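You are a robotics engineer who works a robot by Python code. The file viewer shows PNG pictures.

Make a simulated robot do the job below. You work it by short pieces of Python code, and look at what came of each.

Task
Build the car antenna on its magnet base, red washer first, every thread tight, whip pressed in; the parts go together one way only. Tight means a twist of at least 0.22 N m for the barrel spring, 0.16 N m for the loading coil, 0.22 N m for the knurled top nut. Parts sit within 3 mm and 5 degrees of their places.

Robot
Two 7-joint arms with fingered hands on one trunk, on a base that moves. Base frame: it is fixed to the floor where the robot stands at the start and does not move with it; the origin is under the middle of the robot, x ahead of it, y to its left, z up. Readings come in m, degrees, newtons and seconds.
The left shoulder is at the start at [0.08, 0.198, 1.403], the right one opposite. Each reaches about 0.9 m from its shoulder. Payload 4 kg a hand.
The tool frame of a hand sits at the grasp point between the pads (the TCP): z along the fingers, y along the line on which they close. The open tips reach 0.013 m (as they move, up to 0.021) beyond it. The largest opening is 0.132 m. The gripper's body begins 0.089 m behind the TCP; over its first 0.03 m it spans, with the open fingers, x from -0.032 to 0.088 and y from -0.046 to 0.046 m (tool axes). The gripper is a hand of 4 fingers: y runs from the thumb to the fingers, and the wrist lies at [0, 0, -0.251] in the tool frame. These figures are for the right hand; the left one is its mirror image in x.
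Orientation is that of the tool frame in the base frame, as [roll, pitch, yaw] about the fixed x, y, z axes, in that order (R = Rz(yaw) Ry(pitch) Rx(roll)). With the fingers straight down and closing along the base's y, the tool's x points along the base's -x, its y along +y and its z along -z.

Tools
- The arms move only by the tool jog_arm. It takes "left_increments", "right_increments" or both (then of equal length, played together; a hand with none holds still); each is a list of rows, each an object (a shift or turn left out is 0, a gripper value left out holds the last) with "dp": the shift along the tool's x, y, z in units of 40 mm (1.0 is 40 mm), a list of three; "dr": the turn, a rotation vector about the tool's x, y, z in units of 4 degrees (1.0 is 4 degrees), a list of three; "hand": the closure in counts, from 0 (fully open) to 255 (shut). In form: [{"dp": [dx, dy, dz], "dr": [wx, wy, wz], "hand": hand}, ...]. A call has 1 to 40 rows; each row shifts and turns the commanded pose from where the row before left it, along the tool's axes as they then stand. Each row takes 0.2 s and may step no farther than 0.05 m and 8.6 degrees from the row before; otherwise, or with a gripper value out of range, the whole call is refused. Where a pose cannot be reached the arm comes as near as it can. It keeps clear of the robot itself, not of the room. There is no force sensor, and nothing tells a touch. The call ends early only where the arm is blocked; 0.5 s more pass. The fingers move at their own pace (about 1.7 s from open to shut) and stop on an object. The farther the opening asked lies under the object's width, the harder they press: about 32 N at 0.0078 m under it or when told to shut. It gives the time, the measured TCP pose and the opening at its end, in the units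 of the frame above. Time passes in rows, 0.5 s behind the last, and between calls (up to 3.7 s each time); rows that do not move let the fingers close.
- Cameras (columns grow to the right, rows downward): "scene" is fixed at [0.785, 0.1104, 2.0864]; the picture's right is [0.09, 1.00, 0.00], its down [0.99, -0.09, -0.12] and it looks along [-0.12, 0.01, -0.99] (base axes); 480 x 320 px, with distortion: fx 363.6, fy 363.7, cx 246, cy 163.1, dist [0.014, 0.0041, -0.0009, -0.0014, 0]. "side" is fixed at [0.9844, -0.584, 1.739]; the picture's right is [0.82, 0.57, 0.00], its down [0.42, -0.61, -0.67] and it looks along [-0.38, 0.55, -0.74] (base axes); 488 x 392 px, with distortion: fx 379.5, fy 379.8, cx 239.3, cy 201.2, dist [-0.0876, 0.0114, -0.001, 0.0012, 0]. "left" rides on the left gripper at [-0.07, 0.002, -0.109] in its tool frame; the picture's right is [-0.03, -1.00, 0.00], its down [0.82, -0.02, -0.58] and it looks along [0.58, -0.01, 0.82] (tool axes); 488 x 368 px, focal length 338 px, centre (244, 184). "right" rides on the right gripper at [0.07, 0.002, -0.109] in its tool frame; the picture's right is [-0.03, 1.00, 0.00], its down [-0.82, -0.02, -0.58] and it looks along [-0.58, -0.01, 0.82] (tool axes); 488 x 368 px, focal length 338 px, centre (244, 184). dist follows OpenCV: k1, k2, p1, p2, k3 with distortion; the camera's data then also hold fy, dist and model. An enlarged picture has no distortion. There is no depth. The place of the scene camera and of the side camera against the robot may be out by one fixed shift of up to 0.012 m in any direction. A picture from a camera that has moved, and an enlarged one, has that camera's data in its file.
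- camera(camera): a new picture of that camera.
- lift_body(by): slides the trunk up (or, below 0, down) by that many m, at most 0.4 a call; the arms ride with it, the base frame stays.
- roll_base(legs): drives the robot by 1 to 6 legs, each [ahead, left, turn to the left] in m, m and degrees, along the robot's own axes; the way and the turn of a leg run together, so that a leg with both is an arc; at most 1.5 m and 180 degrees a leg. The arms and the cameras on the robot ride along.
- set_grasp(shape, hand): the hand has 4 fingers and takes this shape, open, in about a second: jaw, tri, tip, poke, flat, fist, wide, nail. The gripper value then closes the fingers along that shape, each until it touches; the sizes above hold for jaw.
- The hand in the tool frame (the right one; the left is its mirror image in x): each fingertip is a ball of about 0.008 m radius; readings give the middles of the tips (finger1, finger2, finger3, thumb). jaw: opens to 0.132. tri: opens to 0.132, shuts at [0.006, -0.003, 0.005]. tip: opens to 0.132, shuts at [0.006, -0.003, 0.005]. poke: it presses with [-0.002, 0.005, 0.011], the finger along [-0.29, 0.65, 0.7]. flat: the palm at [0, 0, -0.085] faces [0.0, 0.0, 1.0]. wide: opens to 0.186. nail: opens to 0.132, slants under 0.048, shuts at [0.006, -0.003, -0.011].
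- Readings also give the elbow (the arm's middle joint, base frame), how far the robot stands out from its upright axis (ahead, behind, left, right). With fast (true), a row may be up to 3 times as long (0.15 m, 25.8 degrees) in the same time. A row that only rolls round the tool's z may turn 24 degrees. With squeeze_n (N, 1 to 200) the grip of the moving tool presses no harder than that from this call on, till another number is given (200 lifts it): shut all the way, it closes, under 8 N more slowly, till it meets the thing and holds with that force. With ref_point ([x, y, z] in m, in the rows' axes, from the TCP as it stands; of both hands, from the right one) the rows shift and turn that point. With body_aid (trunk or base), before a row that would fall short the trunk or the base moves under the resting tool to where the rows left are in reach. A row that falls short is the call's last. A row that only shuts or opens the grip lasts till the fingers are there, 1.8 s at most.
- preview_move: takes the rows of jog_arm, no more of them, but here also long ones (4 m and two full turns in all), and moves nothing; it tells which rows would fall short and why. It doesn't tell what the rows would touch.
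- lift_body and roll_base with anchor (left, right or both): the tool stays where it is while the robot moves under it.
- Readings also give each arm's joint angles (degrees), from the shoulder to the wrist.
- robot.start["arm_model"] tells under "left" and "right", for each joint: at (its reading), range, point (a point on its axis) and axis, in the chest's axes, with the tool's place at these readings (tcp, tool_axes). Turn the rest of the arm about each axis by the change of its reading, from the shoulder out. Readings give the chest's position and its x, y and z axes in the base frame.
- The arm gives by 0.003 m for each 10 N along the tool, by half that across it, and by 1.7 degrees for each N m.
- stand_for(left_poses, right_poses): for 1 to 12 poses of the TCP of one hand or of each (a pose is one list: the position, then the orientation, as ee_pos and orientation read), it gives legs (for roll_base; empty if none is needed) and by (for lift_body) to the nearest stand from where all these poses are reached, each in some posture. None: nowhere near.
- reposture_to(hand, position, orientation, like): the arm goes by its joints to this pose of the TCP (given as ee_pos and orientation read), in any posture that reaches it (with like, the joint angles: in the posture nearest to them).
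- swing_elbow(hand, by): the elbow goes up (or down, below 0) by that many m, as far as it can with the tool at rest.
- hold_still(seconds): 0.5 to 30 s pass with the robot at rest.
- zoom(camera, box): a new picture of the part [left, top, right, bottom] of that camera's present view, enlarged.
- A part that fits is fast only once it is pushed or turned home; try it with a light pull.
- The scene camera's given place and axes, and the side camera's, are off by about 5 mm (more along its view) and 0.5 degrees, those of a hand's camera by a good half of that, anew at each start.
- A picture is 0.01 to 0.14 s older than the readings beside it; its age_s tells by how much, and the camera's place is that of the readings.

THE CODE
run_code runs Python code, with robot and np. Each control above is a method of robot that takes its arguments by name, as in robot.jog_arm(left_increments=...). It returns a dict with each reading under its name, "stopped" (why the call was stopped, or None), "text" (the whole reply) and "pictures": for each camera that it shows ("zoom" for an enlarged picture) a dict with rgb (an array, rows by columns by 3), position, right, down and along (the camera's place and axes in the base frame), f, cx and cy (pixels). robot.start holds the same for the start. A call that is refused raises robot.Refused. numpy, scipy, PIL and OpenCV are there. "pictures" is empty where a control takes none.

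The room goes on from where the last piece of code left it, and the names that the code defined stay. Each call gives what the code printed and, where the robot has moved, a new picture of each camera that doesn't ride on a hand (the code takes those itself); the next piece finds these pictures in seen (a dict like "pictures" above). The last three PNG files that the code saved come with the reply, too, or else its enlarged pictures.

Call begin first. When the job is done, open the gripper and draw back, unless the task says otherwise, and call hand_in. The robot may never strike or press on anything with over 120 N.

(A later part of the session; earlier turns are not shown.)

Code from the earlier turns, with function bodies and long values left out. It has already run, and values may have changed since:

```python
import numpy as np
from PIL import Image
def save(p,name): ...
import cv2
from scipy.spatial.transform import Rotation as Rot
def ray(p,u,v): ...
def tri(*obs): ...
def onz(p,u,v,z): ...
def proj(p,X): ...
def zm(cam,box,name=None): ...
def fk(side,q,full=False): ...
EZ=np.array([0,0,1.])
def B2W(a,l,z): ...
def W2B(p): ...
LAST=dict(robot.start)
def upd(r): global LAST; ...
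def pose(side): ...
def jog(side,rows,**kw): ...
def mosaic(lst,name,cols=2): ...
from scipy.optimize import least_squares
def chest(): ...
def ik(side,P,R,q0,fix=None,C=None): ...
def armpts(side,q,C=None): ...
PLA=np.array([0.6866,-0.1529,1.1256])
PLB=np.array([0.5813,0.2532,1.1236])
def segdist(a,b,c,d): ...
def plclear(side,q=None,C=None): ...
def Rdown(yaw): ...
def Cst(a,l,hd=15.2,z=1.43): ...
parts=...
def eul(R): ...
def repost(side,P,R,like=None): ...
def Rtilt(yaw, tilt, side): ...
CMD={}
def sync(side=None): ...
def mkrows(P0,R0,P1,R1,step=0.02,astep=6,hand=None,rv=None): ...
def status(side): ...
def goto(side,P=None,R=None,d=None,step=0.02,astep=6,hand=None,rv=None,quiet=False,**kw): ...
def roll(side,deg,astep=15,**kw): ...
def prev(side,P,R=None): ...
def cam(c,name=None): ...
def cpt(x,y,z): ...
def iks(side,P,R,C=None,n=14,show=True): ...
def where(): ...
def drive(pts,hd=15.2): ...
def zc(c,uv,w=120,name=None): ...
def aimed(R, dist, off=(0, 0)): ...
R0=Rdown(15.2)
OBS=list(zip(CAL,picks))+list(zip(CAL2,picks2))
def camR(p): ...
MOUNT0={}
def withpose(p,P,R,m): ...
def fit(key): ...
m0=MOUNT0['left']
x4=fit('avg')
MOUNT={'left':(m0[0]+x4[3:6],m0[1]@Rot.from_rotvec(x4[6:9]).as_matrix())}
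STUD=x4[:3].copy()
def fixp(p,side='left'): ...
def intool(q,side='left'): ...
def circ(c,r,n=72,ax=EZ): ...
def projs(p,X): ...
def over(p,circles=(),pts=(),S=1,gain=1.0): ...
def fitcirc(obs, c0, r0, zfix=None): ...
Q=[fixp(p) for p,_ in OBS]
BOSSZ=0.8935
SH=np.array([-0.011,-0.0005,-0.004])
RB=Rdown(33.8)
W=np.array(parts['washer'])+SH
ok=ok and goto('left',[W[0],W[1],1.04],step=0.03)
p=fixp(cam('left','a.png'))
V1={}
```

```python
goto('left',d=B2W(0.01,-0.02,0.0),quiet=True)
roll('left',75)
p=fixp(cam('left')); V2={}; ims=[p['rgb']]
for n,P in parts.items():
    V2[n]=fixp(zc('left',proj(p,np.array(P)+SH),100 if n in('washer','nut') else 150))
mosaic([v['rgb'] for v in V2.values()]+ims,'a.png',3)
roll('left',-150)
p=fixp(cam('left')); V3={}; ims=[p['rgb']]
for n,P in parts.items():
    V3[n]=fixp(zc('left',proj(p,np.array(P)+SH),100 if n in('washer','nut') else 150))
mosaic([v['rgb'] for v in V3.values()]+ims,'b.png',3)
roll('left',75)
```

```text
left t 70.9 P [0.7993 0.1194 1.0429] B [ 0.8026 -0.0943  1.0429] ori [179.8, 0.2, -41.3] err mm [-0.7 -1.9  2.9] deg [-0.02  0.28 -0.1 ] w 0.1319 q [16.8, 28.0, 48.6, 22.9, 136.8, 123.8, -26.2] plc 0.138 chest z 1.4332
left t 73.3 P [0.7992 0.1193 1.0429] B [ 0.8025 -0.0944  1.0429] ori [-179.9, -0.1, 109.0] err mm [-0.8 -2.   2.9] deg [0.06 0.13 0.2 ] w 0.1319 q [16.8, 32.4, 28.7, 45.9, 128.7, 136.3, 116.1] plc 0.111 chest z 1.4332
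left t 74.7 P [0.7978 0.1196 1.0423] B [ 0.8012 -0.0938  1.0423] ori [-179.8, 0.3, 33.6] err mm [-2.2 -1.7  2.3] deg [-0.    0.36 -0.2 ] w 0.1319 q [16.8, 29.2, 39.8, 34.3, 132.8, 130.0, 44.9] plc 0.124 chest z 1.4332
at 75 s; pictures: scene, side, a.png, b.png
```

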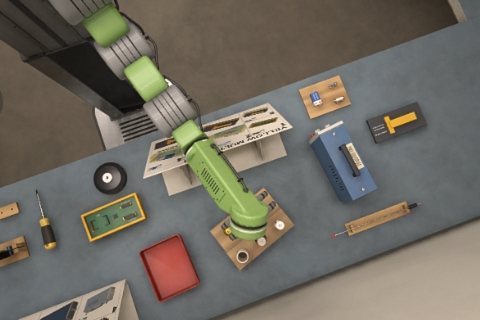

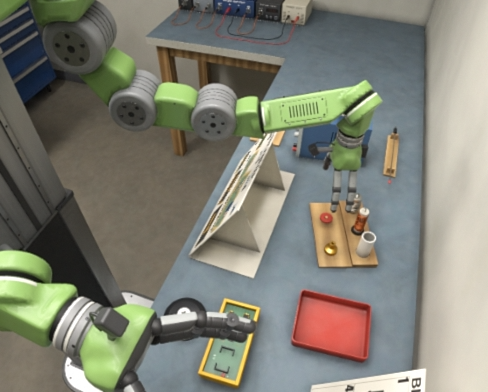

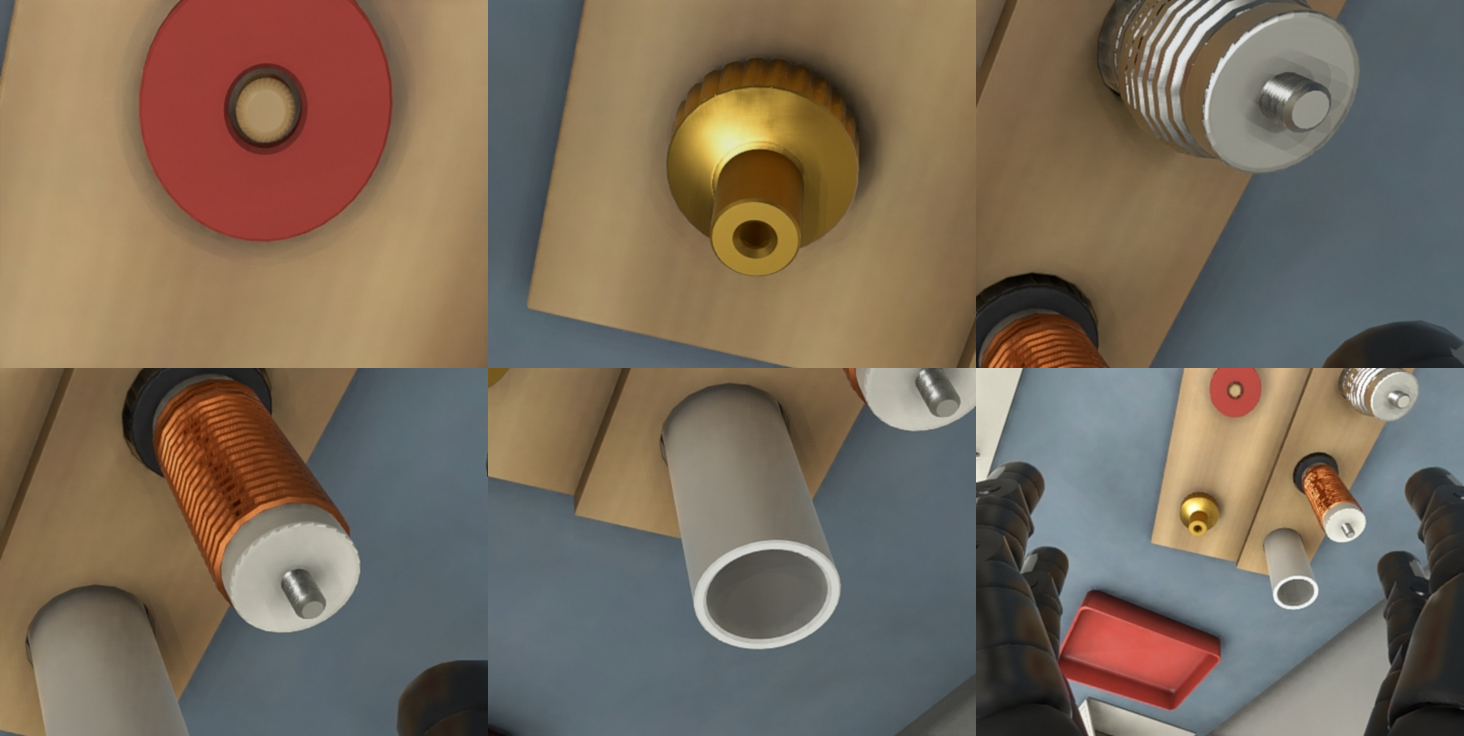

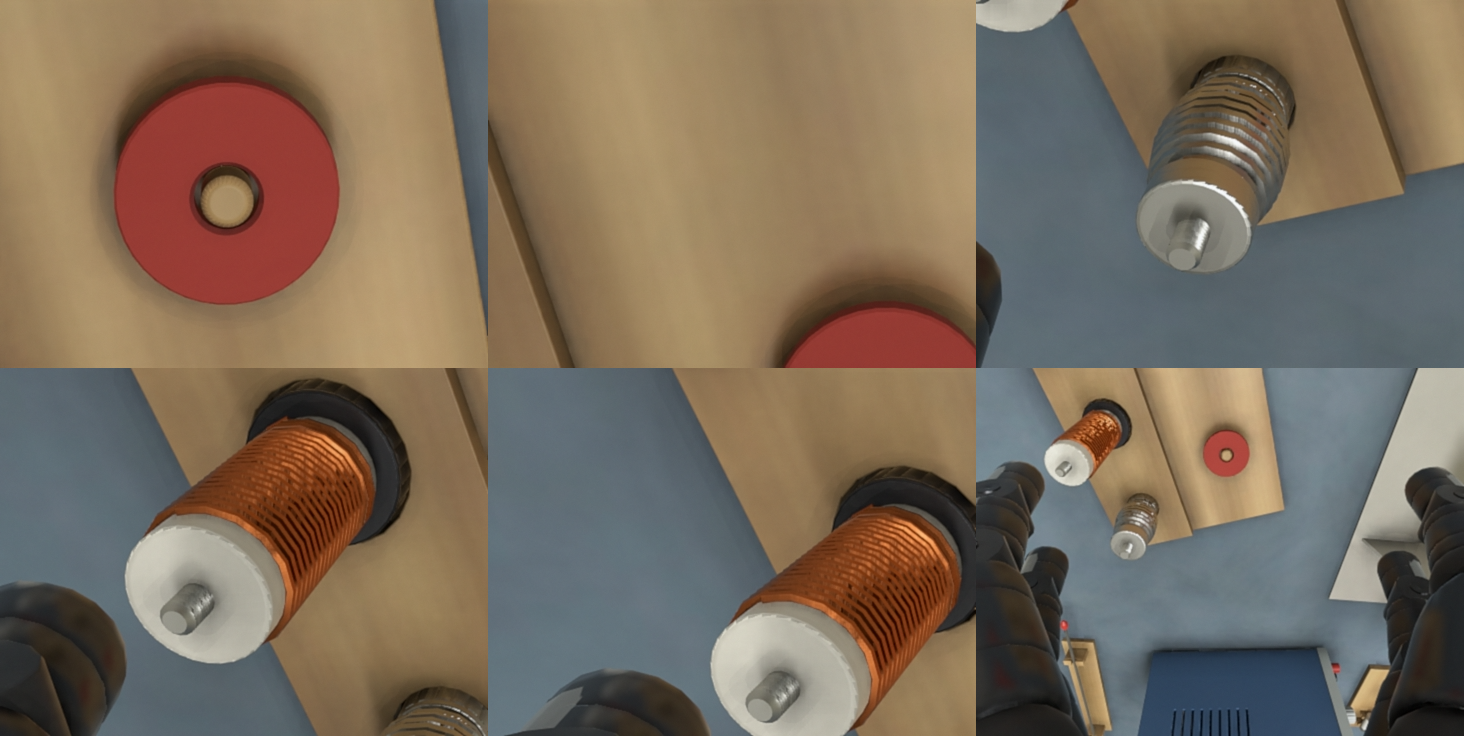

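```python
def T(n,*uvs):
    obs=[(V[n],*uv) for V,uv in zip([V1,V2,V3],uvs) if uv is not None]; return tri(*obs)
print('peg',T('washer',(257,215),(265,110),(227,201)))
print('washer',fitcirc([(V1['washer'],[(138,208),(375,208),(256,330),(256,88)]),(V2['washer'],[(139,103),(391,103),(265,240)]),(V3['washer'],[(115,193),(339,193),(227,304),(227,83)])],W,0.018))
print('washer hole',fitcirc([(V1['washer'],[(219,213),(296,213)]),(V2['washer'],[(224,108),(307,108),(265,63),(265,154)]),(V3['washer'],[(190,199),(264,199),(227,163),(227,235)])],W,0.006))
print('nut top',T('nut',(218,257),(267,238),None))
print('spring stud',T('spring',(266,267),(334,107),(206,258)))
print('spring cap',T('spring',(262,233),(305,92),(218,226)))
print('coil stud',T('coil',(246,277),(311,241),(175,255)))
print('coil cap',T('coil',(252,241),(294,209),(199,226)))
print('sleeve',fitcirc([(V1['sleeve'],[(311,258),(250,308),(215,186)]),(V2['sleeve'],[(207,232),(352,218),(283,172),(272,281)])],np.array(parts['sleeve'])+[0,0,0.015],0.018))
print('board corner',tri((V2['nut'],39,307),(fixp(cam('left')),0,0))[0])
save(fixp(cam('left')),'a.png')
zm('side',[310,195,385,265],'b.png')
```

```text
peg (array([0.7869, 0.1414, 0.8828]), array([0.0007, 0.0004, 0.0004]))
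washer (array([0.7871, 0.1414, 0.8817, 0.0188]), array([-0.4 ,  0.46,  0.68, -0.74,  0.49, -0.37, -0.23, -0.15,  0.15, -0.43,  0.55]))
washer hole (array([0.7867, 0.1414, 0.881 , 0.0062]), array([-0.4 ,  0.39,  0.14, -0.13, -0.2 ,  0.27,  0.11, -0.1 ,  0.06, -0.15]))
nut top (array([0.8463, 0.0522, 0.9072]), array([0.0002, 0.0002]))
spring stud (array([0.8403, 0.2148, 0.9513]), array([0.0008, 0.0005, 0.0004]))
spring cap (array([0.8404, 0.2153, 0.9379]), array([0.0007, 0.0002, 0.0005]))
coil stud (array([0.8825, 0.1527, 0.9749]), array([0.0009, 0.0004, 0.0005]))
coil cap (array([0.8832, 0.1528, 0.9622]), array([0.0008, 0.0003, 0.0006]))
sleeve (array([0.9229, 0.0915, 0.9505, 0.0178]), array([-0.03,  0.09,  0.07, -0.17, -0.18,  0.14,  0.08]))
board corner [ 0.8831 -0.0667  0.8051]
at 75 s; pictures: a.png, b.png
```

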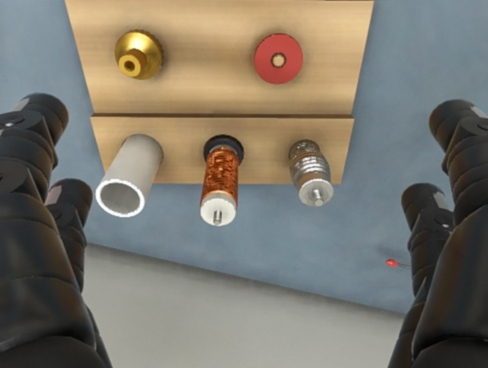

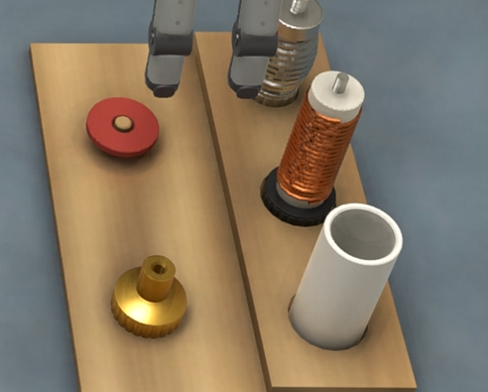

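```python
PLA=PLA+SH*np.array([0.8,0,1]); PLB=PLB+SH*np.array([0.8,0,1])
WASH=np.array([0.7870,0.1414,0.8815])
NUT=np.array([0.8463,0.0522,0.9072]); SPR=np.array([0.8404,0.2151,0.9379]); COIL=np.array([0.8829,0.1528,0.9622]); SLV=np.array([0.9229,0.0915,0.9505])
def avgpose(side='left'):
    p=cam(side); m=MOUNT0[side]; R=camR(p)@m[1].T; Pp=p['position']-R@m[0]; P,Rt=pose(side)
    return (Pp+P)/2, Rot.from_matrix([R,Rt]).mean().as_matrix()
def resync(side='left'): CMD[side]=avgpose(side)
resync()
jog('left',[{'hand':140}])
goto('left',[WASH[0],WASH[1],1.0],RB)
r=upd(robot.swing_elbow(hand='left',by=0.06)); status('left')
goto('left',[WASH[0],WASH[1],0.96],RB)
```

```text
left t 77.8 P [0.7872 0.1429 1.001 ] B [ 0.7971 -0.0685  1.001 ] ori [179.7, -0.1, 33.9] err mm [0.2 1.5 1. ] deg [-0.19 -0.25  0.1 ] w 0.0588 q [19.6, 30.9, 32.4, 35.2, 138.4, 121.5, 47.8] plc 0.104 chest z 1.4332
left t 78.8 P [0.7872 0.1428 1.0008] B [ 0.7971 -0.0686  1.0008] ori [179.8, -0.2, 33.9] err mm [0.2 1.4 0.8] deg [-0.05 -0.28  0.1 ] w 0.0588 q [19.6, 30.1, 52.2, 5.6, 146.5, 106.2, 55.9] plc 0.14 chest z 1.4332
left t 79.7 P [0.7871 0.1419 0.9628] B [ 0.7968 -0.0694  0.9628] ori [179.8, -0.1, 33.9] err mm [0.1 0.5 2.8] deg [-0.11 -0.19  0.1 ] w 0.0588 q [19.6, 30.6, 45.1, 10.4, 147.7, 103.6, 57.1] plc 0.106 chest z 1.4228
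at 80 s; pictures: scene, side
```

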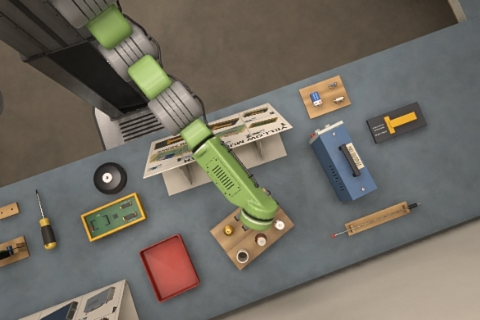

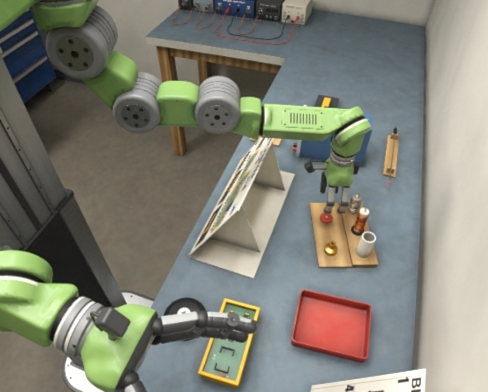

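```python
def shifted(p):
    q=dict(p); q['position']=p['position']+np.array([-0.009,0.003,-0.004]); return q
pts=armpts('left',LAST['left_joint angles'])
ax=pts[5]-pts[4]; ax/=np.linalg.norm(ax)
cs=[(pts[4]+ax*s,0.04,ax) for s in(-0.03,0.02,0.07,0.12)]
pS=shifted(zm('side',[190,70,380,220])); pT=shifted(zm('scene',[150,90,310,240]))
Image.fromarray(over(pS,cs,list(pts[3:])+[PLA,PLB],2)).save('a.png')
Image.fromarray(over(pT,cs,list(pts[3:])+[PLA,PLB],2)).save('b.png')
print([W2B(x) for x in pts],W2B(PLA),W2B(PLB))
```

```text
[array([ 0.2691, -0.252 ,  1.5228]), array([ 0.269 , -0.2521,  1.4227]), array([ 0.3494, -0.224 ,  1.278 ]), array([ 0.5115, -0.1676,  1.2711]), array([ 0.6012, -0.1364,  1.2284]), array([ 0.7966, -0.0684,  1.2139]), array([ 0.797 , -0.0684,  1.1439])] [ 0.614  -0.3253  1.1216] [0.6189 0.0942 1.1196]
at 80 s; pictures: a.png, b.png
```

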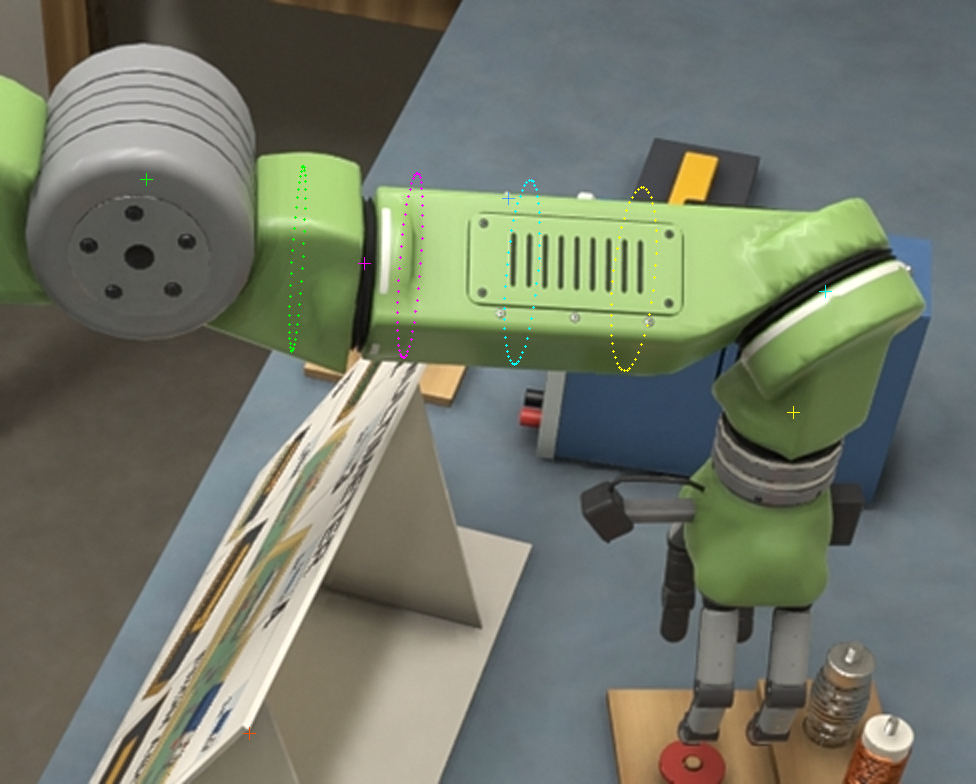

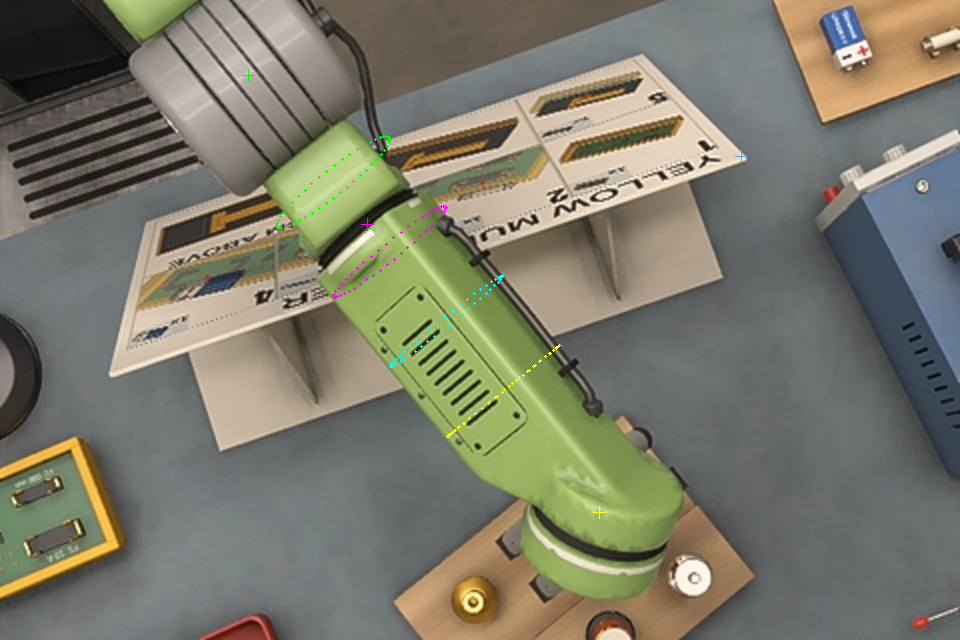

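```python
def stretch():
    up=1.433-LAST['chest position'][2]
    if up>0.004:
        r=upd(robot.lift_body(by=float(up),anchor='left'))
    if LAST['left_joint angles'][3]>8:
        r=upd(robot.swing_elbow(hand='left',by=0.04))
    status('left')
stretch()
for z in [0.94,0.92]:
    goto('left',[WASH[0],WASH[1],z],RB,step=0.01)
    if plclear('left')<0.085: stretch()
p=fixp(zc('left',proj(fixp(cam('left')),WASH),160))
Image.fromarray(over(p,[(WASH,0.019)],[WASH],2)).save('a.png')
```

```text
left t 81.1 P [0.7886 0.1423 0.9575] B [ 0.7983 -0.0694  0.9575] ori [179.7, -0.2, 34.0] err mm [ 1.6  0.9 -2.5] deg [-0.14 -0.33  0.2 ] w 0.0588 q [19.5, 32.5, 44.8, 4.8, 150.2, 98.2, 59.6] plc 0.116 chest z 1.4331
left t 82.7 P [0.7893 0.1409 0.9411] B [ 0.7986 -0.071   0.9411] ori [179.8, -0.2, 33.9] err mm [ 2.3 -0.5  1.1] deg [-0.05 -0.28  0.1 ] w 0.0588 q [19.5, 33.2, 41.2, 6.7, 150.7, 96.9, 60.2] plc 0.101 chest z 1.4279
left t 83.5 P [0.7881 0.1423 0.9214] B [ 0.7978 -0.0693  0.9214] ori [179.8, -0.1, 33.9] err mm [1.1 0.9 1.4] deg [-0.11 -0.19  0.1 ] w 0.0588 q [19.4, 34.2, 36.9, 9.1, 151.2, 95.8, 60.7] plc 0.084 chest z 1.4203
left t 85.3 P [0.7881 0.1422 0.921 ] B [ 0.7978 -0.0694  0.921 ] ori [179.8, -0.1, 33.9] err mm [1.1 0.8 1. ] deg [-0.11 -0.19  0.1 ] w 0.0588 q [19.4, 37.0, 35.6, 3.2, 153.5, 90.1, 63.1] plc 0.097 chest z 1.4331
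at 85 s; pictures: scene, side, a.png
```

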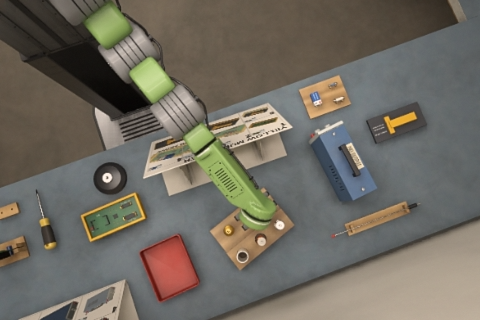

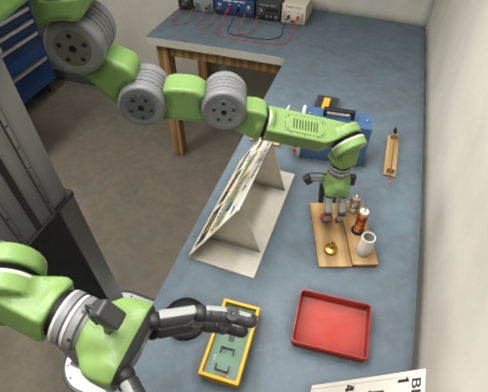

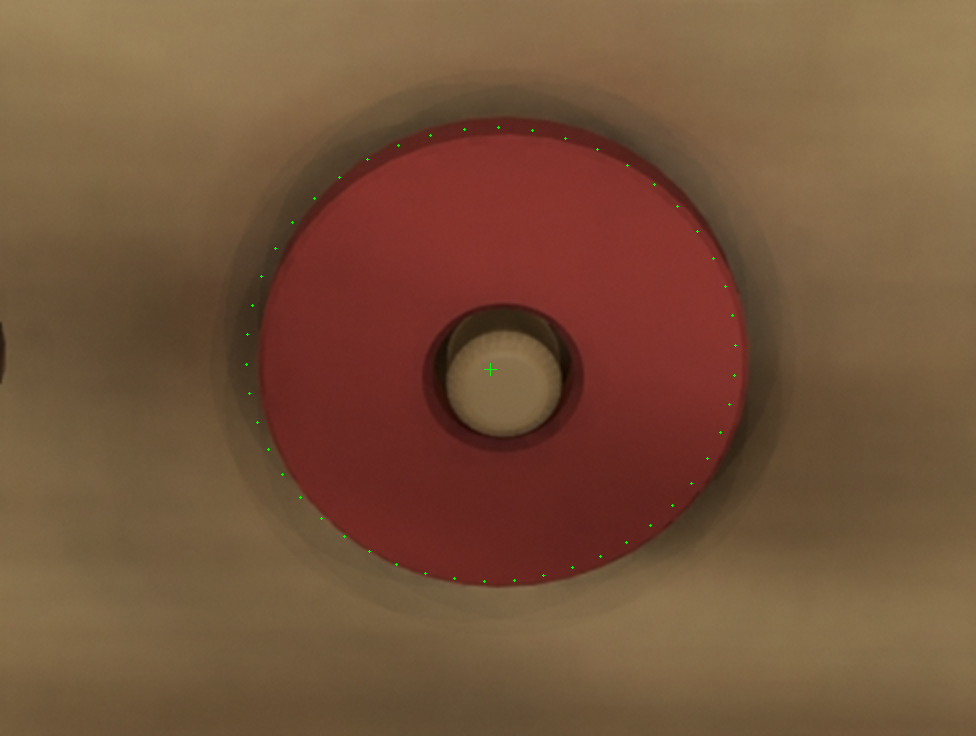

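```python
def edgefit(p,c0,r,ax=EZ,free='xy',arc=None,win=8,n=120,show=None,it=3,rfree=False):
    """fit a circle (axis ax) to colour edges; arc=(a0,a1): image angles in deg (0 right, 90 down) to use"""
    im=cv2.GaussianBlur(p['rgb'].astype(np.float32),(0,0),1.0); c=np.array(c0,float); H,Wd=im.shape[:2]
    from scipy.ndimage import map_coordinates
    for k in range(it):
        uv=projs(p,circ(c,r,n,ax)); cc=uv.mean(0); tg=np.roll(uv,-1,0)-np.roll(uv,1,0); nr=np.c_[tg[:,1],-tg[:,0]]; nr/=np.linalg.norm(nr,axis=1)[:,None]
        ang=np.degrees(np.arctan2(*(uv-cc).T[::-1]))
        use=np.ones(n,bool) if arc is None else np.any([((ang-a)%360)<=((b-a)%360) for a,b in (arc if isinstance(arc,list) else [arc])],0)
        w=max(3,win/(1.6**k)); s=np.arange(-w,w+0.01,0.25); E=[];I=[]
        for i in np.where(use)[0]:
            xy=uv[i]+s[:,None]*nr[i]
            if xy.min()<1 or xy[:,0].max()>Wd-2 or xy[:,1].max()>H-2: continue
            v=np.array([map_coordinates(im[...,ch],[xy[:,1],xy[:,0]],order=1) for ch in range(3)])
            g=np.linalg.norm(np.gradient(cv2.GaussianBlur(v,(9,1),2),axis=1),axis=0); j=g.argmax()
            if 0<j<len(s)-1: E.append(xy[j]); I.append(i)
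        E=np.array(E); I=np.array(I); idx=['xyz'.index(a) for a in free]; cb=c.copy(); rb=r
        def f(x):
            cn=cb.copy(); cn[idx]+=x[:len(idx)]*1e-3
            return ((projs(p,circ(cn,rb+(x[-1]*1e-3 if rfree else 0),n,ax))[I]-E)*nr[I]).sum(1)
        sol=least_squares(f,np.zeros(len(idx)+rfree),loss='cauchy',f_scale=0.7); c[idx]+=sol.x[:len(idx)]*1e-3
        if rfree: r=rb+sol.x[-1]*1e-3
    if show:
        o=over(p,[(c,r,ax)],[c],2)
        Image.fromarray(o).save(show)
    return c,r,float(np.median(np.abs(sol.fun))),len(I)
def tool(X,p): P,R=p['avg']; return R.T@(X-P)
c,r,e,n=edgefit(p,WASH,0.019,arc=(-20,200),win=12,rfree=True,show='a.png'); print(c,r,e,n,tool(c,p)*1000)
t=tool(c,p); Rc=CMD['left'][1]
goto('left',d=Rc@np.array([t[0],t[1],0])+[0,0,-0.018],step=0.01)
if plclear('left')<0.085: stretch()
p=fixp(zc('left',proj(fixp(cam('left')),WASH),200))
c,r,e,n=edgefit(p,WASH,0.019,arc=(-20,200),win=12,rfree=True,show='b.png'); print(c,r,e,n,tool(c,p)*1000)
```

```text
[0.7869 0.1425 0.8815] 0.019010321921236657 0.16717307346434493 75 [-1.2683 -1.0514 39.5884]
left t 86.1 P [0.7882 0.1435 0.9039] B [ 0.7983 -0.0682  0.9039] ori [179.7, -0.1, 34.0] err mm [2.8 1.9 1.9] deg [-0.19 -0.25  0.2 ] w 0.0588 q [19.6, 38.1, 31.5, 5.1, 154.1, 88.7, 63.4] plc 0.084 chest z 1.4289
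left t 86.6 P [0.7867 0.1436 0.9032] B [ 0.7968 -0.0677  0.9032] ori [179.8, -0.1, 33.9] err mm [1.3 2.  1.2] deg [-0.11 -0.19  0.1 ] w 0.0588 q [19.6, 37.9, 31.6, 5.2, 154.1, 88.6, 63.4] plc 0.083 chest z 1.4288
[0.7869 0.1419 0.8815] 0.0189078997023091 0.18660460254660094 77 [-0.1572  1.385  21.2755]
at 87 s; pictures: scene, side, a.png, b.png
```

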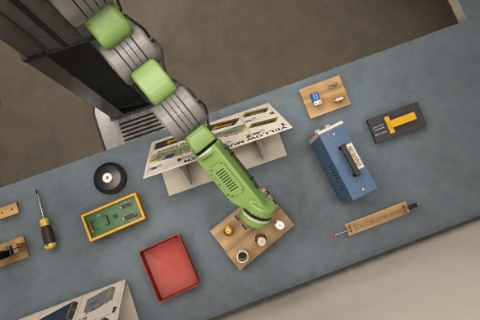

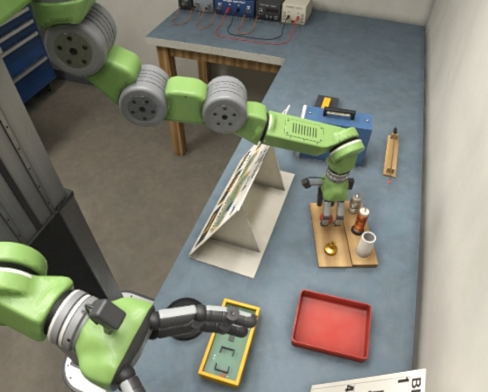

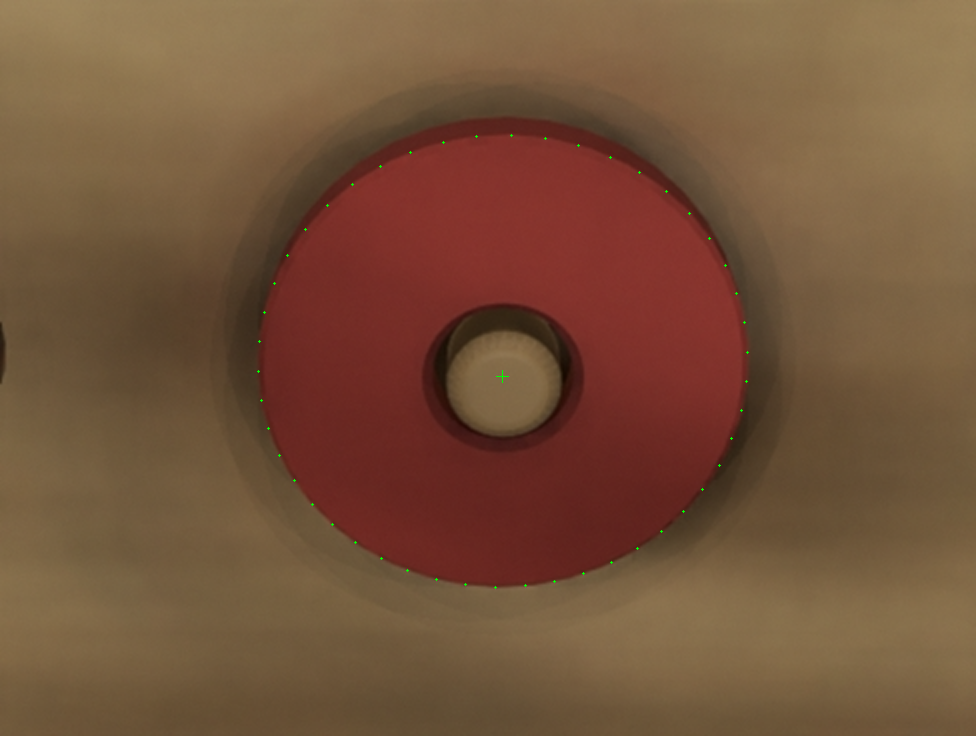

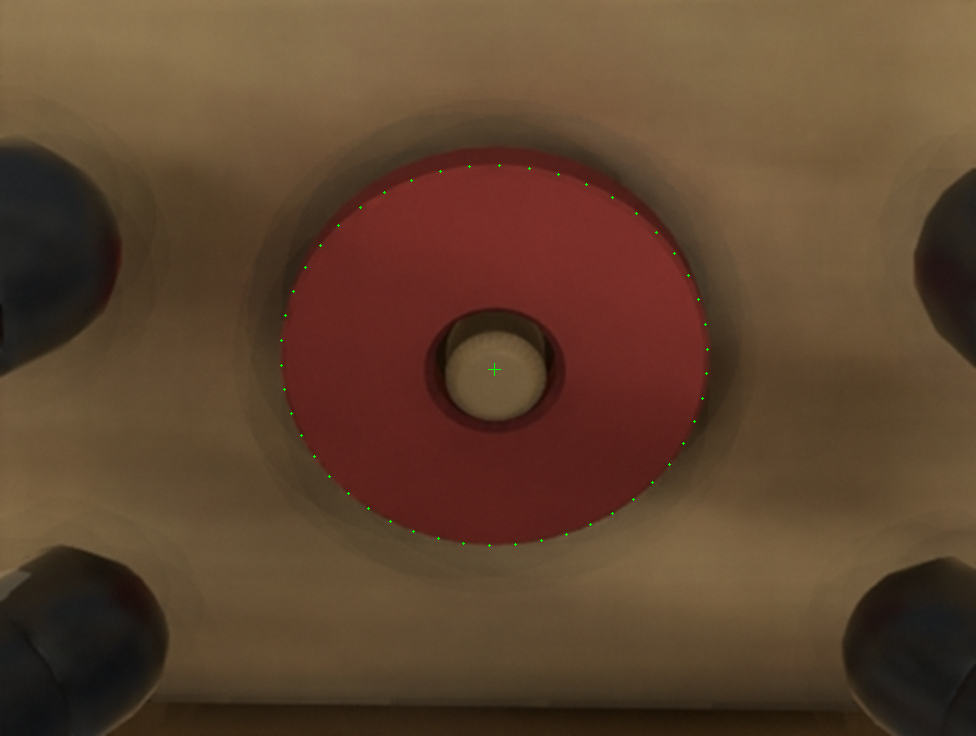

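```python
t=tool(c,p); Rc=CMD['left'][1]
goto('left',d=Rc@np.array([t[0],t[1]*0.8,0])+[0,0,-0.0175],step=0.006)
p=fixp(zc('left',(244,160),260))
c,r,e,n=edgefit(p,WASH,0.019,arc=(-20,200),win=12,rfree=True); print(c,r,e,n,tool(c,p)*1000)
def tipcircs(p,side='left',r=0.008):
    P,R=p['avg']; out=[]
    for t in LAST[side+'_fingertips']:
        X=P+R@np.array(t); out.append((X,r,X-p['position']))
    return out
Image.fromarray(over(p,[(c,r)]+tipcircs(p),[c],2,1.8)).save('a.png'); print(LAST['left_fingertips'])
zm('side',[300,185,365,240],'b.png')
```

```text
left t 87.7 P [0.7874 0.1404 0.8856] B [ 0.7967 -0.071   0.8856] ori [179.8, -0.1, 33.9] err mm [ 1.6 -0.2  1.1] deg [-0.11 -0.19  0.1 ] w 0.0588 q [19.4, 38.8, 26.8, 9.3, 154.0, 88.9, 63.6] plc 0.067 chest z 1.4216
[0.7863 0.1403 0.8815] 0.01873701752682408 0.20095361047243698 77 [-0.7978 -0.9204  4.3409]
[[-0.0178, 0.0363, 0.0051], [0.0184, 0.0374, 0.005], [0.0184, -0.0369, 0.0051], [-0.018, -0.0382, 0.006]]
at 88 s; pictures: scene, side, a.png, b.png
```

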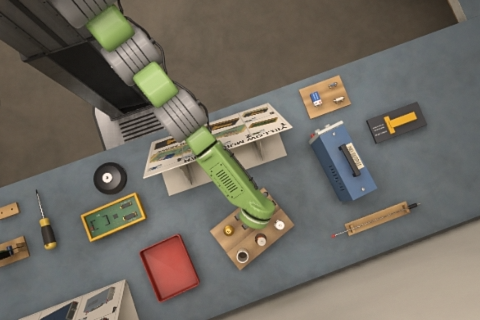

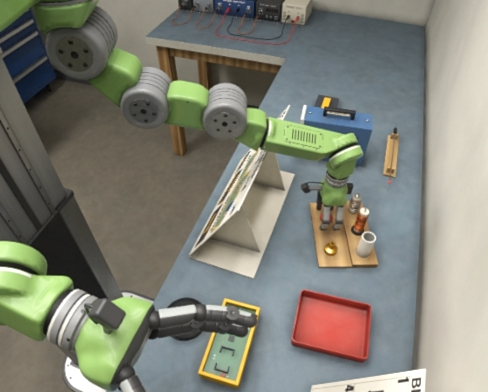

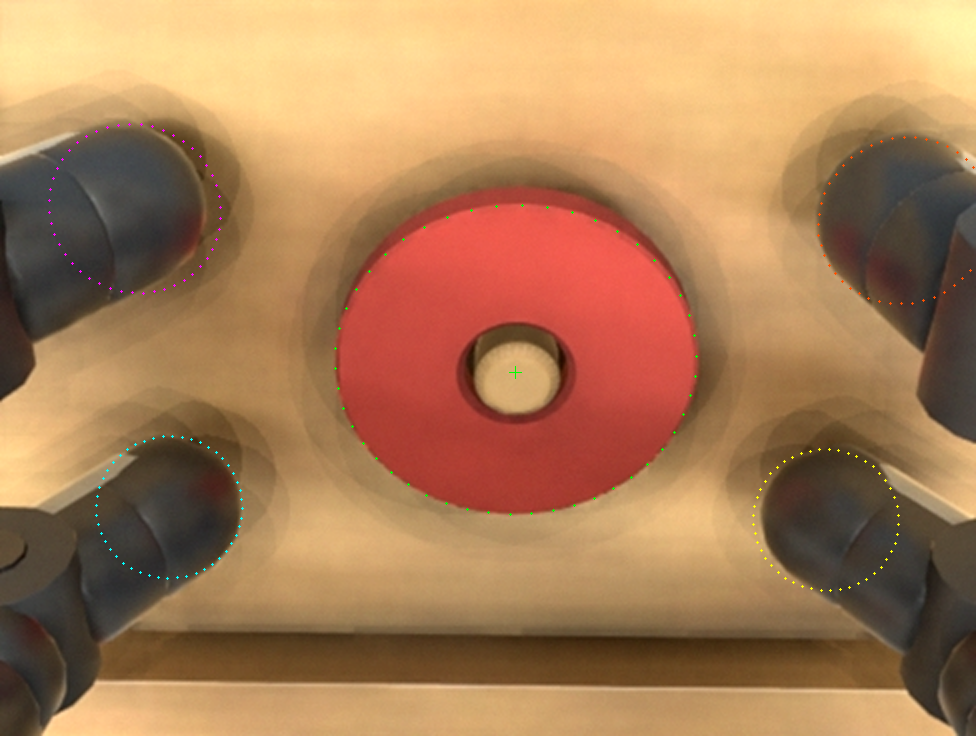

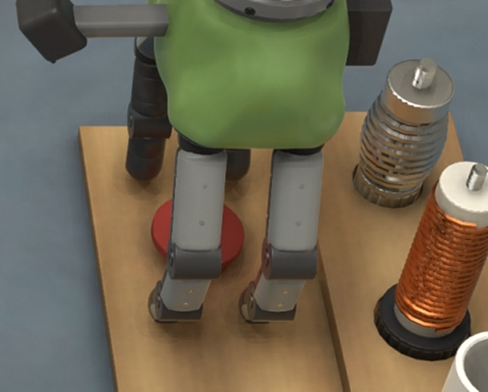

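```python
goto('left',d=CMD['left'][1]@np.array([-0.0002,-0.0005,0.0012]))
r=jog('left',[{'hand':255}],squeeze_n=10); r=jog('left',[{}]*4); status('left'); print(r['left_fingertips'])
p=fixp(zc('left',(244,160),260))
c,r_,e,n=edgefit(p,WASH,0.019,arc=(30,150),win=12,free='xy'); print(c,r_,e,n,tool(c,p)*1000)
Image.fromarray(over(p,[(c,r_)]+tipcircs(p),[c],2,1.6)).save('a.png')
```

```text
left t 88.5 P [0.7871 0.1415 0.8846] B [ 0.7967 -0.0698  0.8846] ori [179.8, -0.2, 33.9] err mm [1.7 0.6 1.3] deg [-0.05 -0.28  0.1 ] w 0.0588 q [19.5, 38.1, 27.0, 10.5, 153.7, 89.6, 63.2] plc 0.063 chest z 1.4189
left t 91.5 P [0.7869 0.1414 0.8843] B [ 0.7964 -0.0699  0.8843] ori [179.8, -0.2, 33.9] err mm [1.5 0.5 1. ] deg [-0.05 -0.28  0.1 ] w 0.013 q [19.5, 38.1, 26.9, 10.5, 153.7, 89.6, 63.2] plc 0.062 chest z 1.419
[[-0.0178, 0.0084, 0.0027], [0.0185, 0.0142, 0.0037], [0.0186, -0.0101, 0.0034], [-0.0199, -0.0118, 0.0034]]
[0.7876 0.141  0.8815] 0.019 1.707976170425134 39 [ 0.7414 -0.0758  2.8377]
at 92 s; pictures: scene, side, a.png
```

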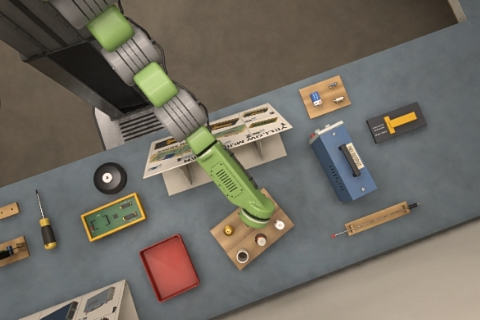

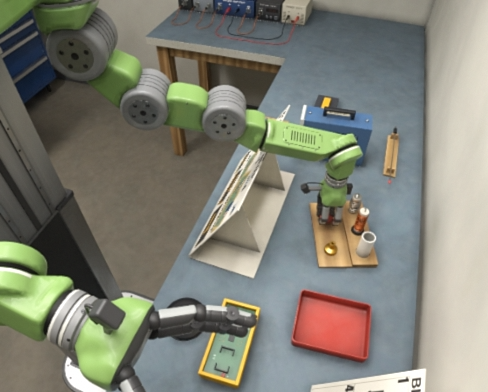

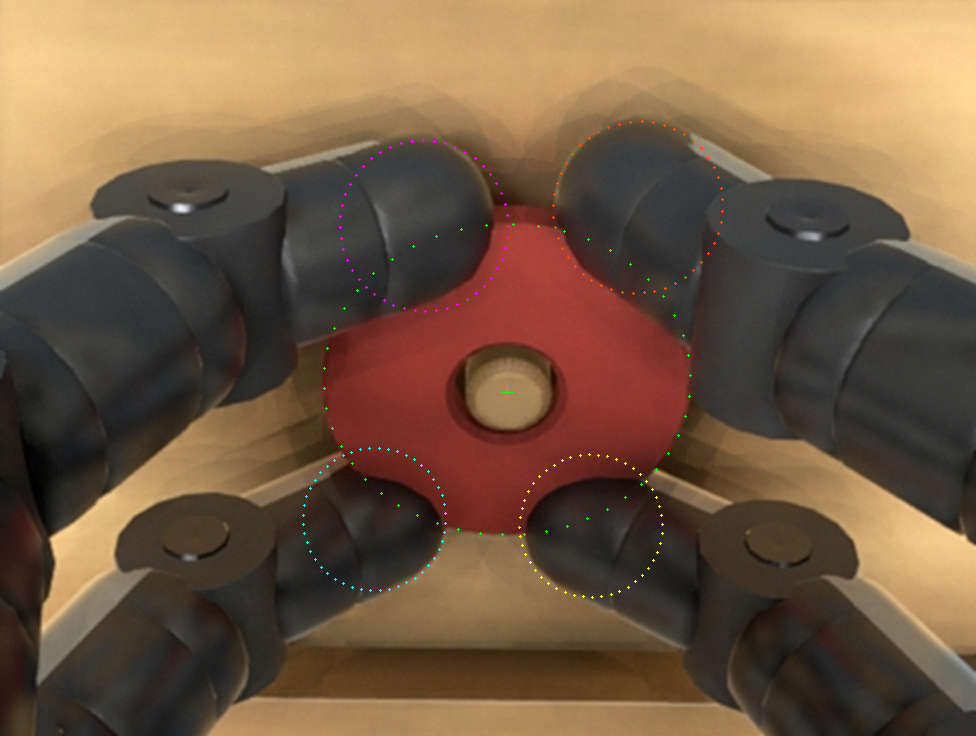

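```python
r=jog('left',[{'hand':255}]+[{}]*3,squeeze_n=4); print(r['left_width'],r['left_fingertips'])
i1=zc('left',(244,160),260)['rgb']
goto('left',d=[0,0,0.008],step=0.003); print(LAST['left_fingertips'])
i2=zc('left',(244,160),260)['rgb']
mosaic([np.clip(i*1.5,0,255).astype(np.uint8) for i in(i1,i2)]+[zm('side',[300,185,365,240])['rgb']],'a.png',3)
```

```text
0.0137 [[-0.0183, 0.0111, 0.0043], [0.0178, 0.0154, 0.0053], [0.0179, -0.0121, 0.0044], [-0.0194, -0.0128, 0.0044]]
left t 93.9 P [0.7864 0.1407 0.8938] B [ 0.7958 -0.0704  0.8938] ori [179.8, -0.2, 33.9] err mm [ 1.  -0.2  2.5] deg [-0.05 -0.28  0.1 ] w 0.0137 q [19.5, 35.5, 29.3, 14.2, 151.9, 94.1, 61.4] plc 0.059 chest z 1.4145
[[-0.0183, 0.0111, 0.0043], [0.0178, 0.0154, 0.0053], [0.0179, -0.0121, 0.0044], [-0.0194, -0.0128, 0.0044]]
at 94 s; pictures: scene, side, a.png
```

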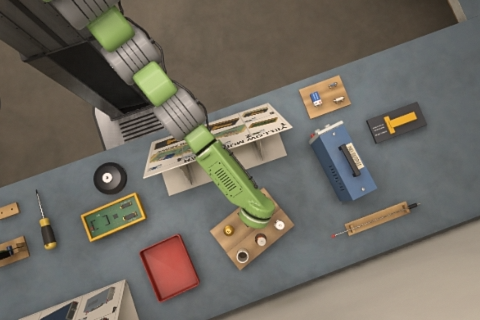

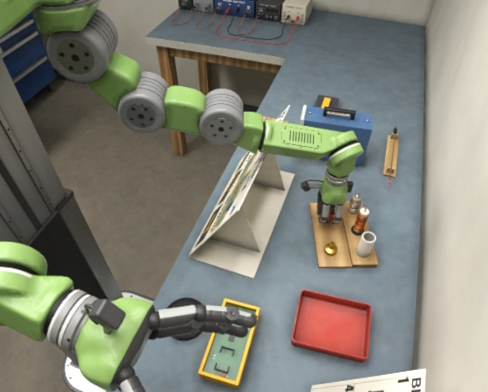

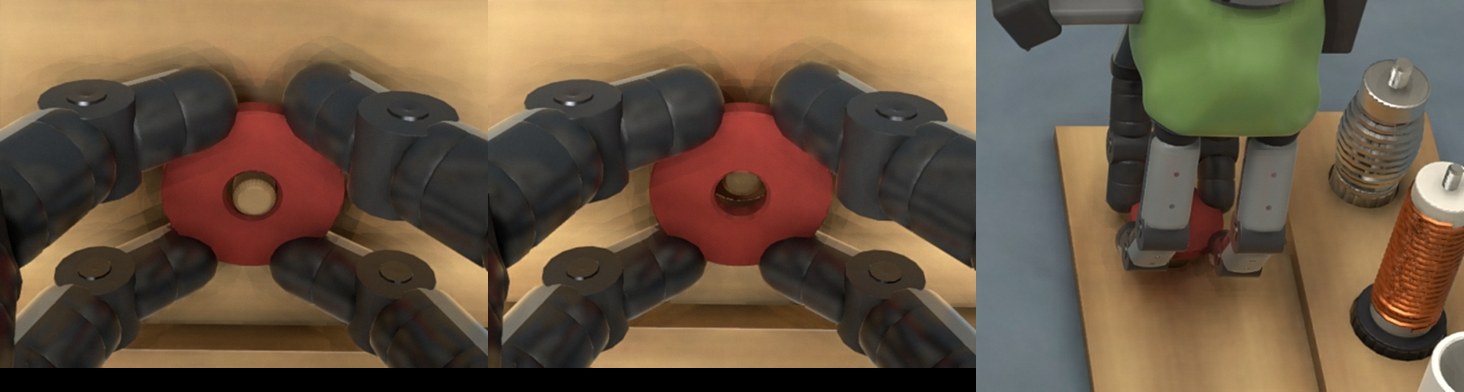

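```python
stretch()
goto('left',d=[0,0,0.04],step=0.02)
if plclear('left')<0.08: stretch()
goto('left',d=[0,0,0.06],step=0.03)
goto('left',d=[0,0,0.10],step=0.03)
i1=zc('left',(244,160),260)['rgb']; mosaic([np.clip(i1*1.5,0,255).astype(np.uint8)],'a.png',1)
```

```text
left t 95.8 P [0.7868 0.1418 0.8938] B [ 0.7965 -0.0695  0.8938] ori [179.8, -0.2, 33.9] err mm [1.4 0.9 2.5] deg [-0.05 -0.28  0.1 ] w 0.014 q [19.5, 39.7, 26.4, 7.3, 154.8, 86.9, 64.2] plc 0.076 chest z 1.4311
left t 96.7 P [0.7852 0.1407 0.9332] B [ 0.7946 -0.0701  0.9332] ori [179.9, -0.3, 34.0] err mm [-0.2 -0.2  1.9] deg [ 0.08 -0.3   0.2 ] w 0.0132 q [19.5, 32.0, 37.1, 13.2, 150.0, 98.5, 59.5] plc 0.089 chest z 1.4307
left t 97.6 P [0.7858 0.1408 0.9922] B [ 0.7952 -0.0702  0.9922] ori [179.8, -0.3, 34.1] err mm [ 0.4 -0.1  0.9] deg [ 0.   -0.36  0.3 ] w 0.0142 q [19.5, 27.5, 47.2, 17.5, 143.6, 112.1, 53.0] plc 0.118 chest z 1.4287
left t 98.9 P [0.7847 0.1398 1.0947] B [ 0.7939 -0.0708  1.0947] ori [179.8, -0.3, 34.0] err mm [-0.7 -1.1  3.4] deg [ 0.   -0.36  0.2 ] w 0.0137 q [19.5, 28.6, 59.1, 15.4, 134.0, 128.7, 43.5] plc 0.18 chest z 1.4315
at 99 s; pictures: scene, side, a.png
```

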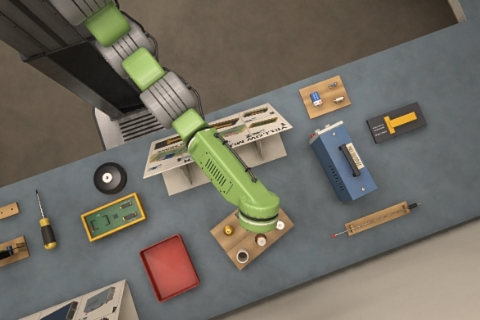

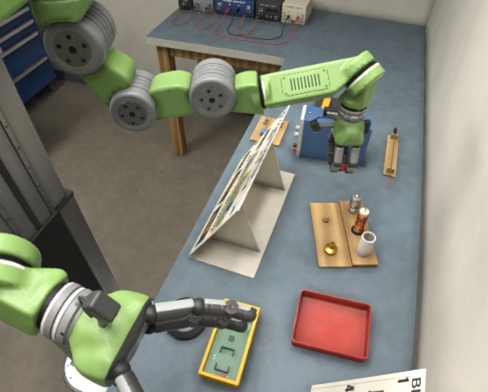

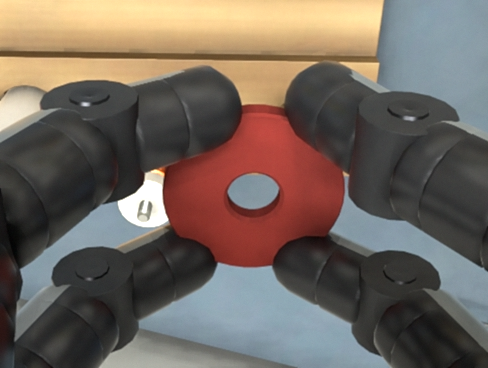

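```python
def to_base(zc_=1.21):
    ok=goto('left',d=[0,0,zc_-CMD['left'][0][2]],step=0.025,quiet=True)
    ok=ok and goto('left',cpt(0.615,0.13,zc_),R0,step=0.025)
    ok=ok and drive([(where()[0],-0.62),(-0.04,-0.62)])
    if ok: resync(); resync('right') if 'right' in MOUNT0 else None
    return ok
if to_base():
    goto('left',[STUD[0],STUD[1],1.15],R0); goto('left',[STUD[0],STUD[1],0.96],R0,step=0.025)
    p=fixp(zc('left',(244,140),260))
    Image.fromarray(over(p,[(STUD,0.004),([STUD[0],STUD[1],BOSSZ],0.016)],[],2,1.5)).save('a.png')
```

```text
left t 103.9 P [ 0.8587 -0.1017  1.211 ] B [ 0.802  -0.3233  1.211 ] ori [-179.9, -0.5, 15.4] err mm [-0.1 -0.6  1. ] deg [ 0.23 -0.46  0.2 ] w 0.0132 q [-7.0, 32.4, 70.8, 12.8, 114.0, 154.8, 31.6] plc 0.251 chest z 1.432
at [-0.046 -0.621 14.72 ] [0.119, -0.6091, 14.5] t 107.4
left t 108.7 P [ 0.6405 -0.3334  1.1504] B [ 0.5307 -0.4897  1.1504] ori [-179.9, -0.1, 15.3] err mm [-0.1 -0.3  0.4] deg [ 0.12 -0.07  0.1 ] w 0.0132 q [-7.1, 12.9, 79.5, 21.3, 118.0, 150.0, 35.8] plc 0.28 chest z 1.4336
left t 110.8 P [ 0.6426 -0.3326  0.9604] B [ 0.5329 -0.4894  0.9604] ori [-179.8, 0.2, 15.3] err mm [2.  0.5 0.4] deg [0.14 0.25 0.1 ] w 0.0132 q [-7.2, 10.0, 49.0, 37.7, 139.3, 119.4, 57.2] plc 0.186 chest z 1.4331
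at 111 s; pictures: scene, side, a.png
```

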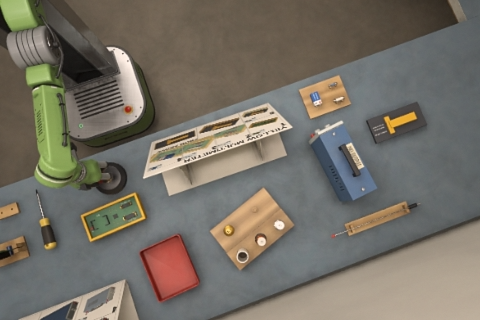

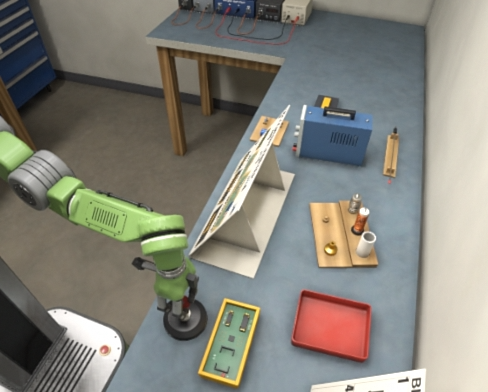

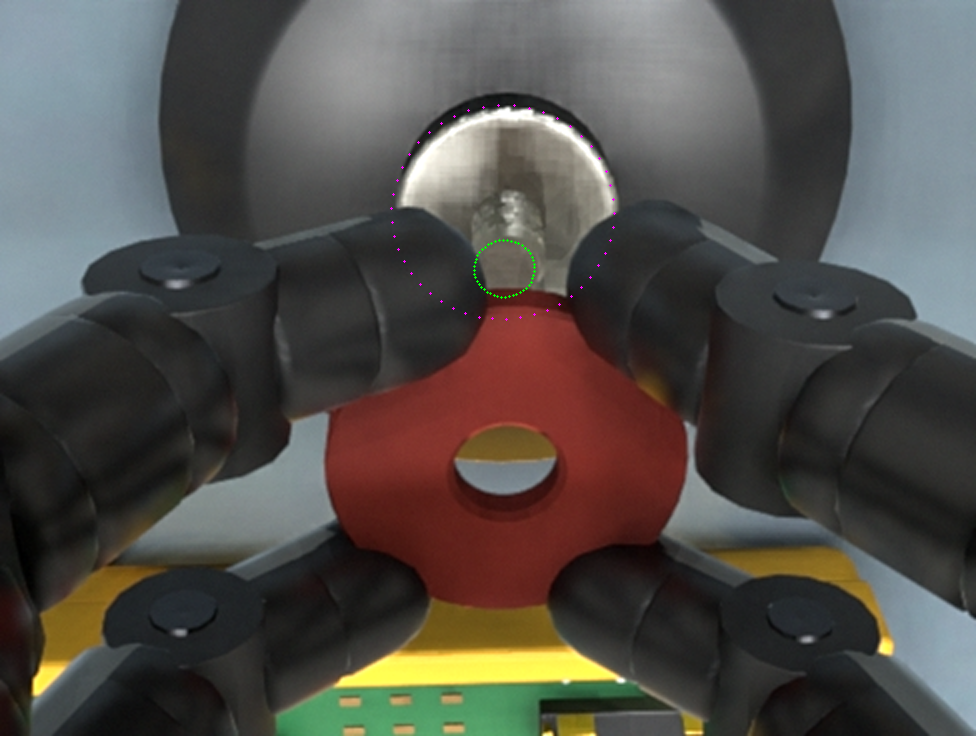

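```python
q=intool(zc('left',(250,176),130))
ZT=np.array([0,0,1.])
print(fitcirc([(intool(p),[(163,228),(343,225),(255,303),(260,152.5)])],[0,0,0.004],0.019,0.004))
c,r_,e,n=edgefit(q,[0.0008,0,0.004],0.019,arc=[(-12,15),(165,192),(78,102)],free='xyz',win=10,n=360); print(c*1000,r_,e,n)
c2,r2,e,n=edgefit(q,c,0.0063,arc=(20,160),free='xy',win=4,rfree=True); print(c2*1000,r2,e,n)
Image.fromarray(over(q,[(c,0.019),(c2,r2),(c+[0,0,0.003],0.0054)],[c],2,1.6)).save('a.png')
```

```text
(array([ 0.0016, -0.0001,  0.004 ,  0.0187]), array([ 0.11,  0.12, -0.1 , -0.12,  0.  ]))
[ 1.262  -0.0182  3.6071] 0.019 0.37214843756802946 86
[ 1.8729 -0.0603  3.6071] 0.006395662219691472 0.13246801522941867 45
at 111 s; pictures: a.png
```

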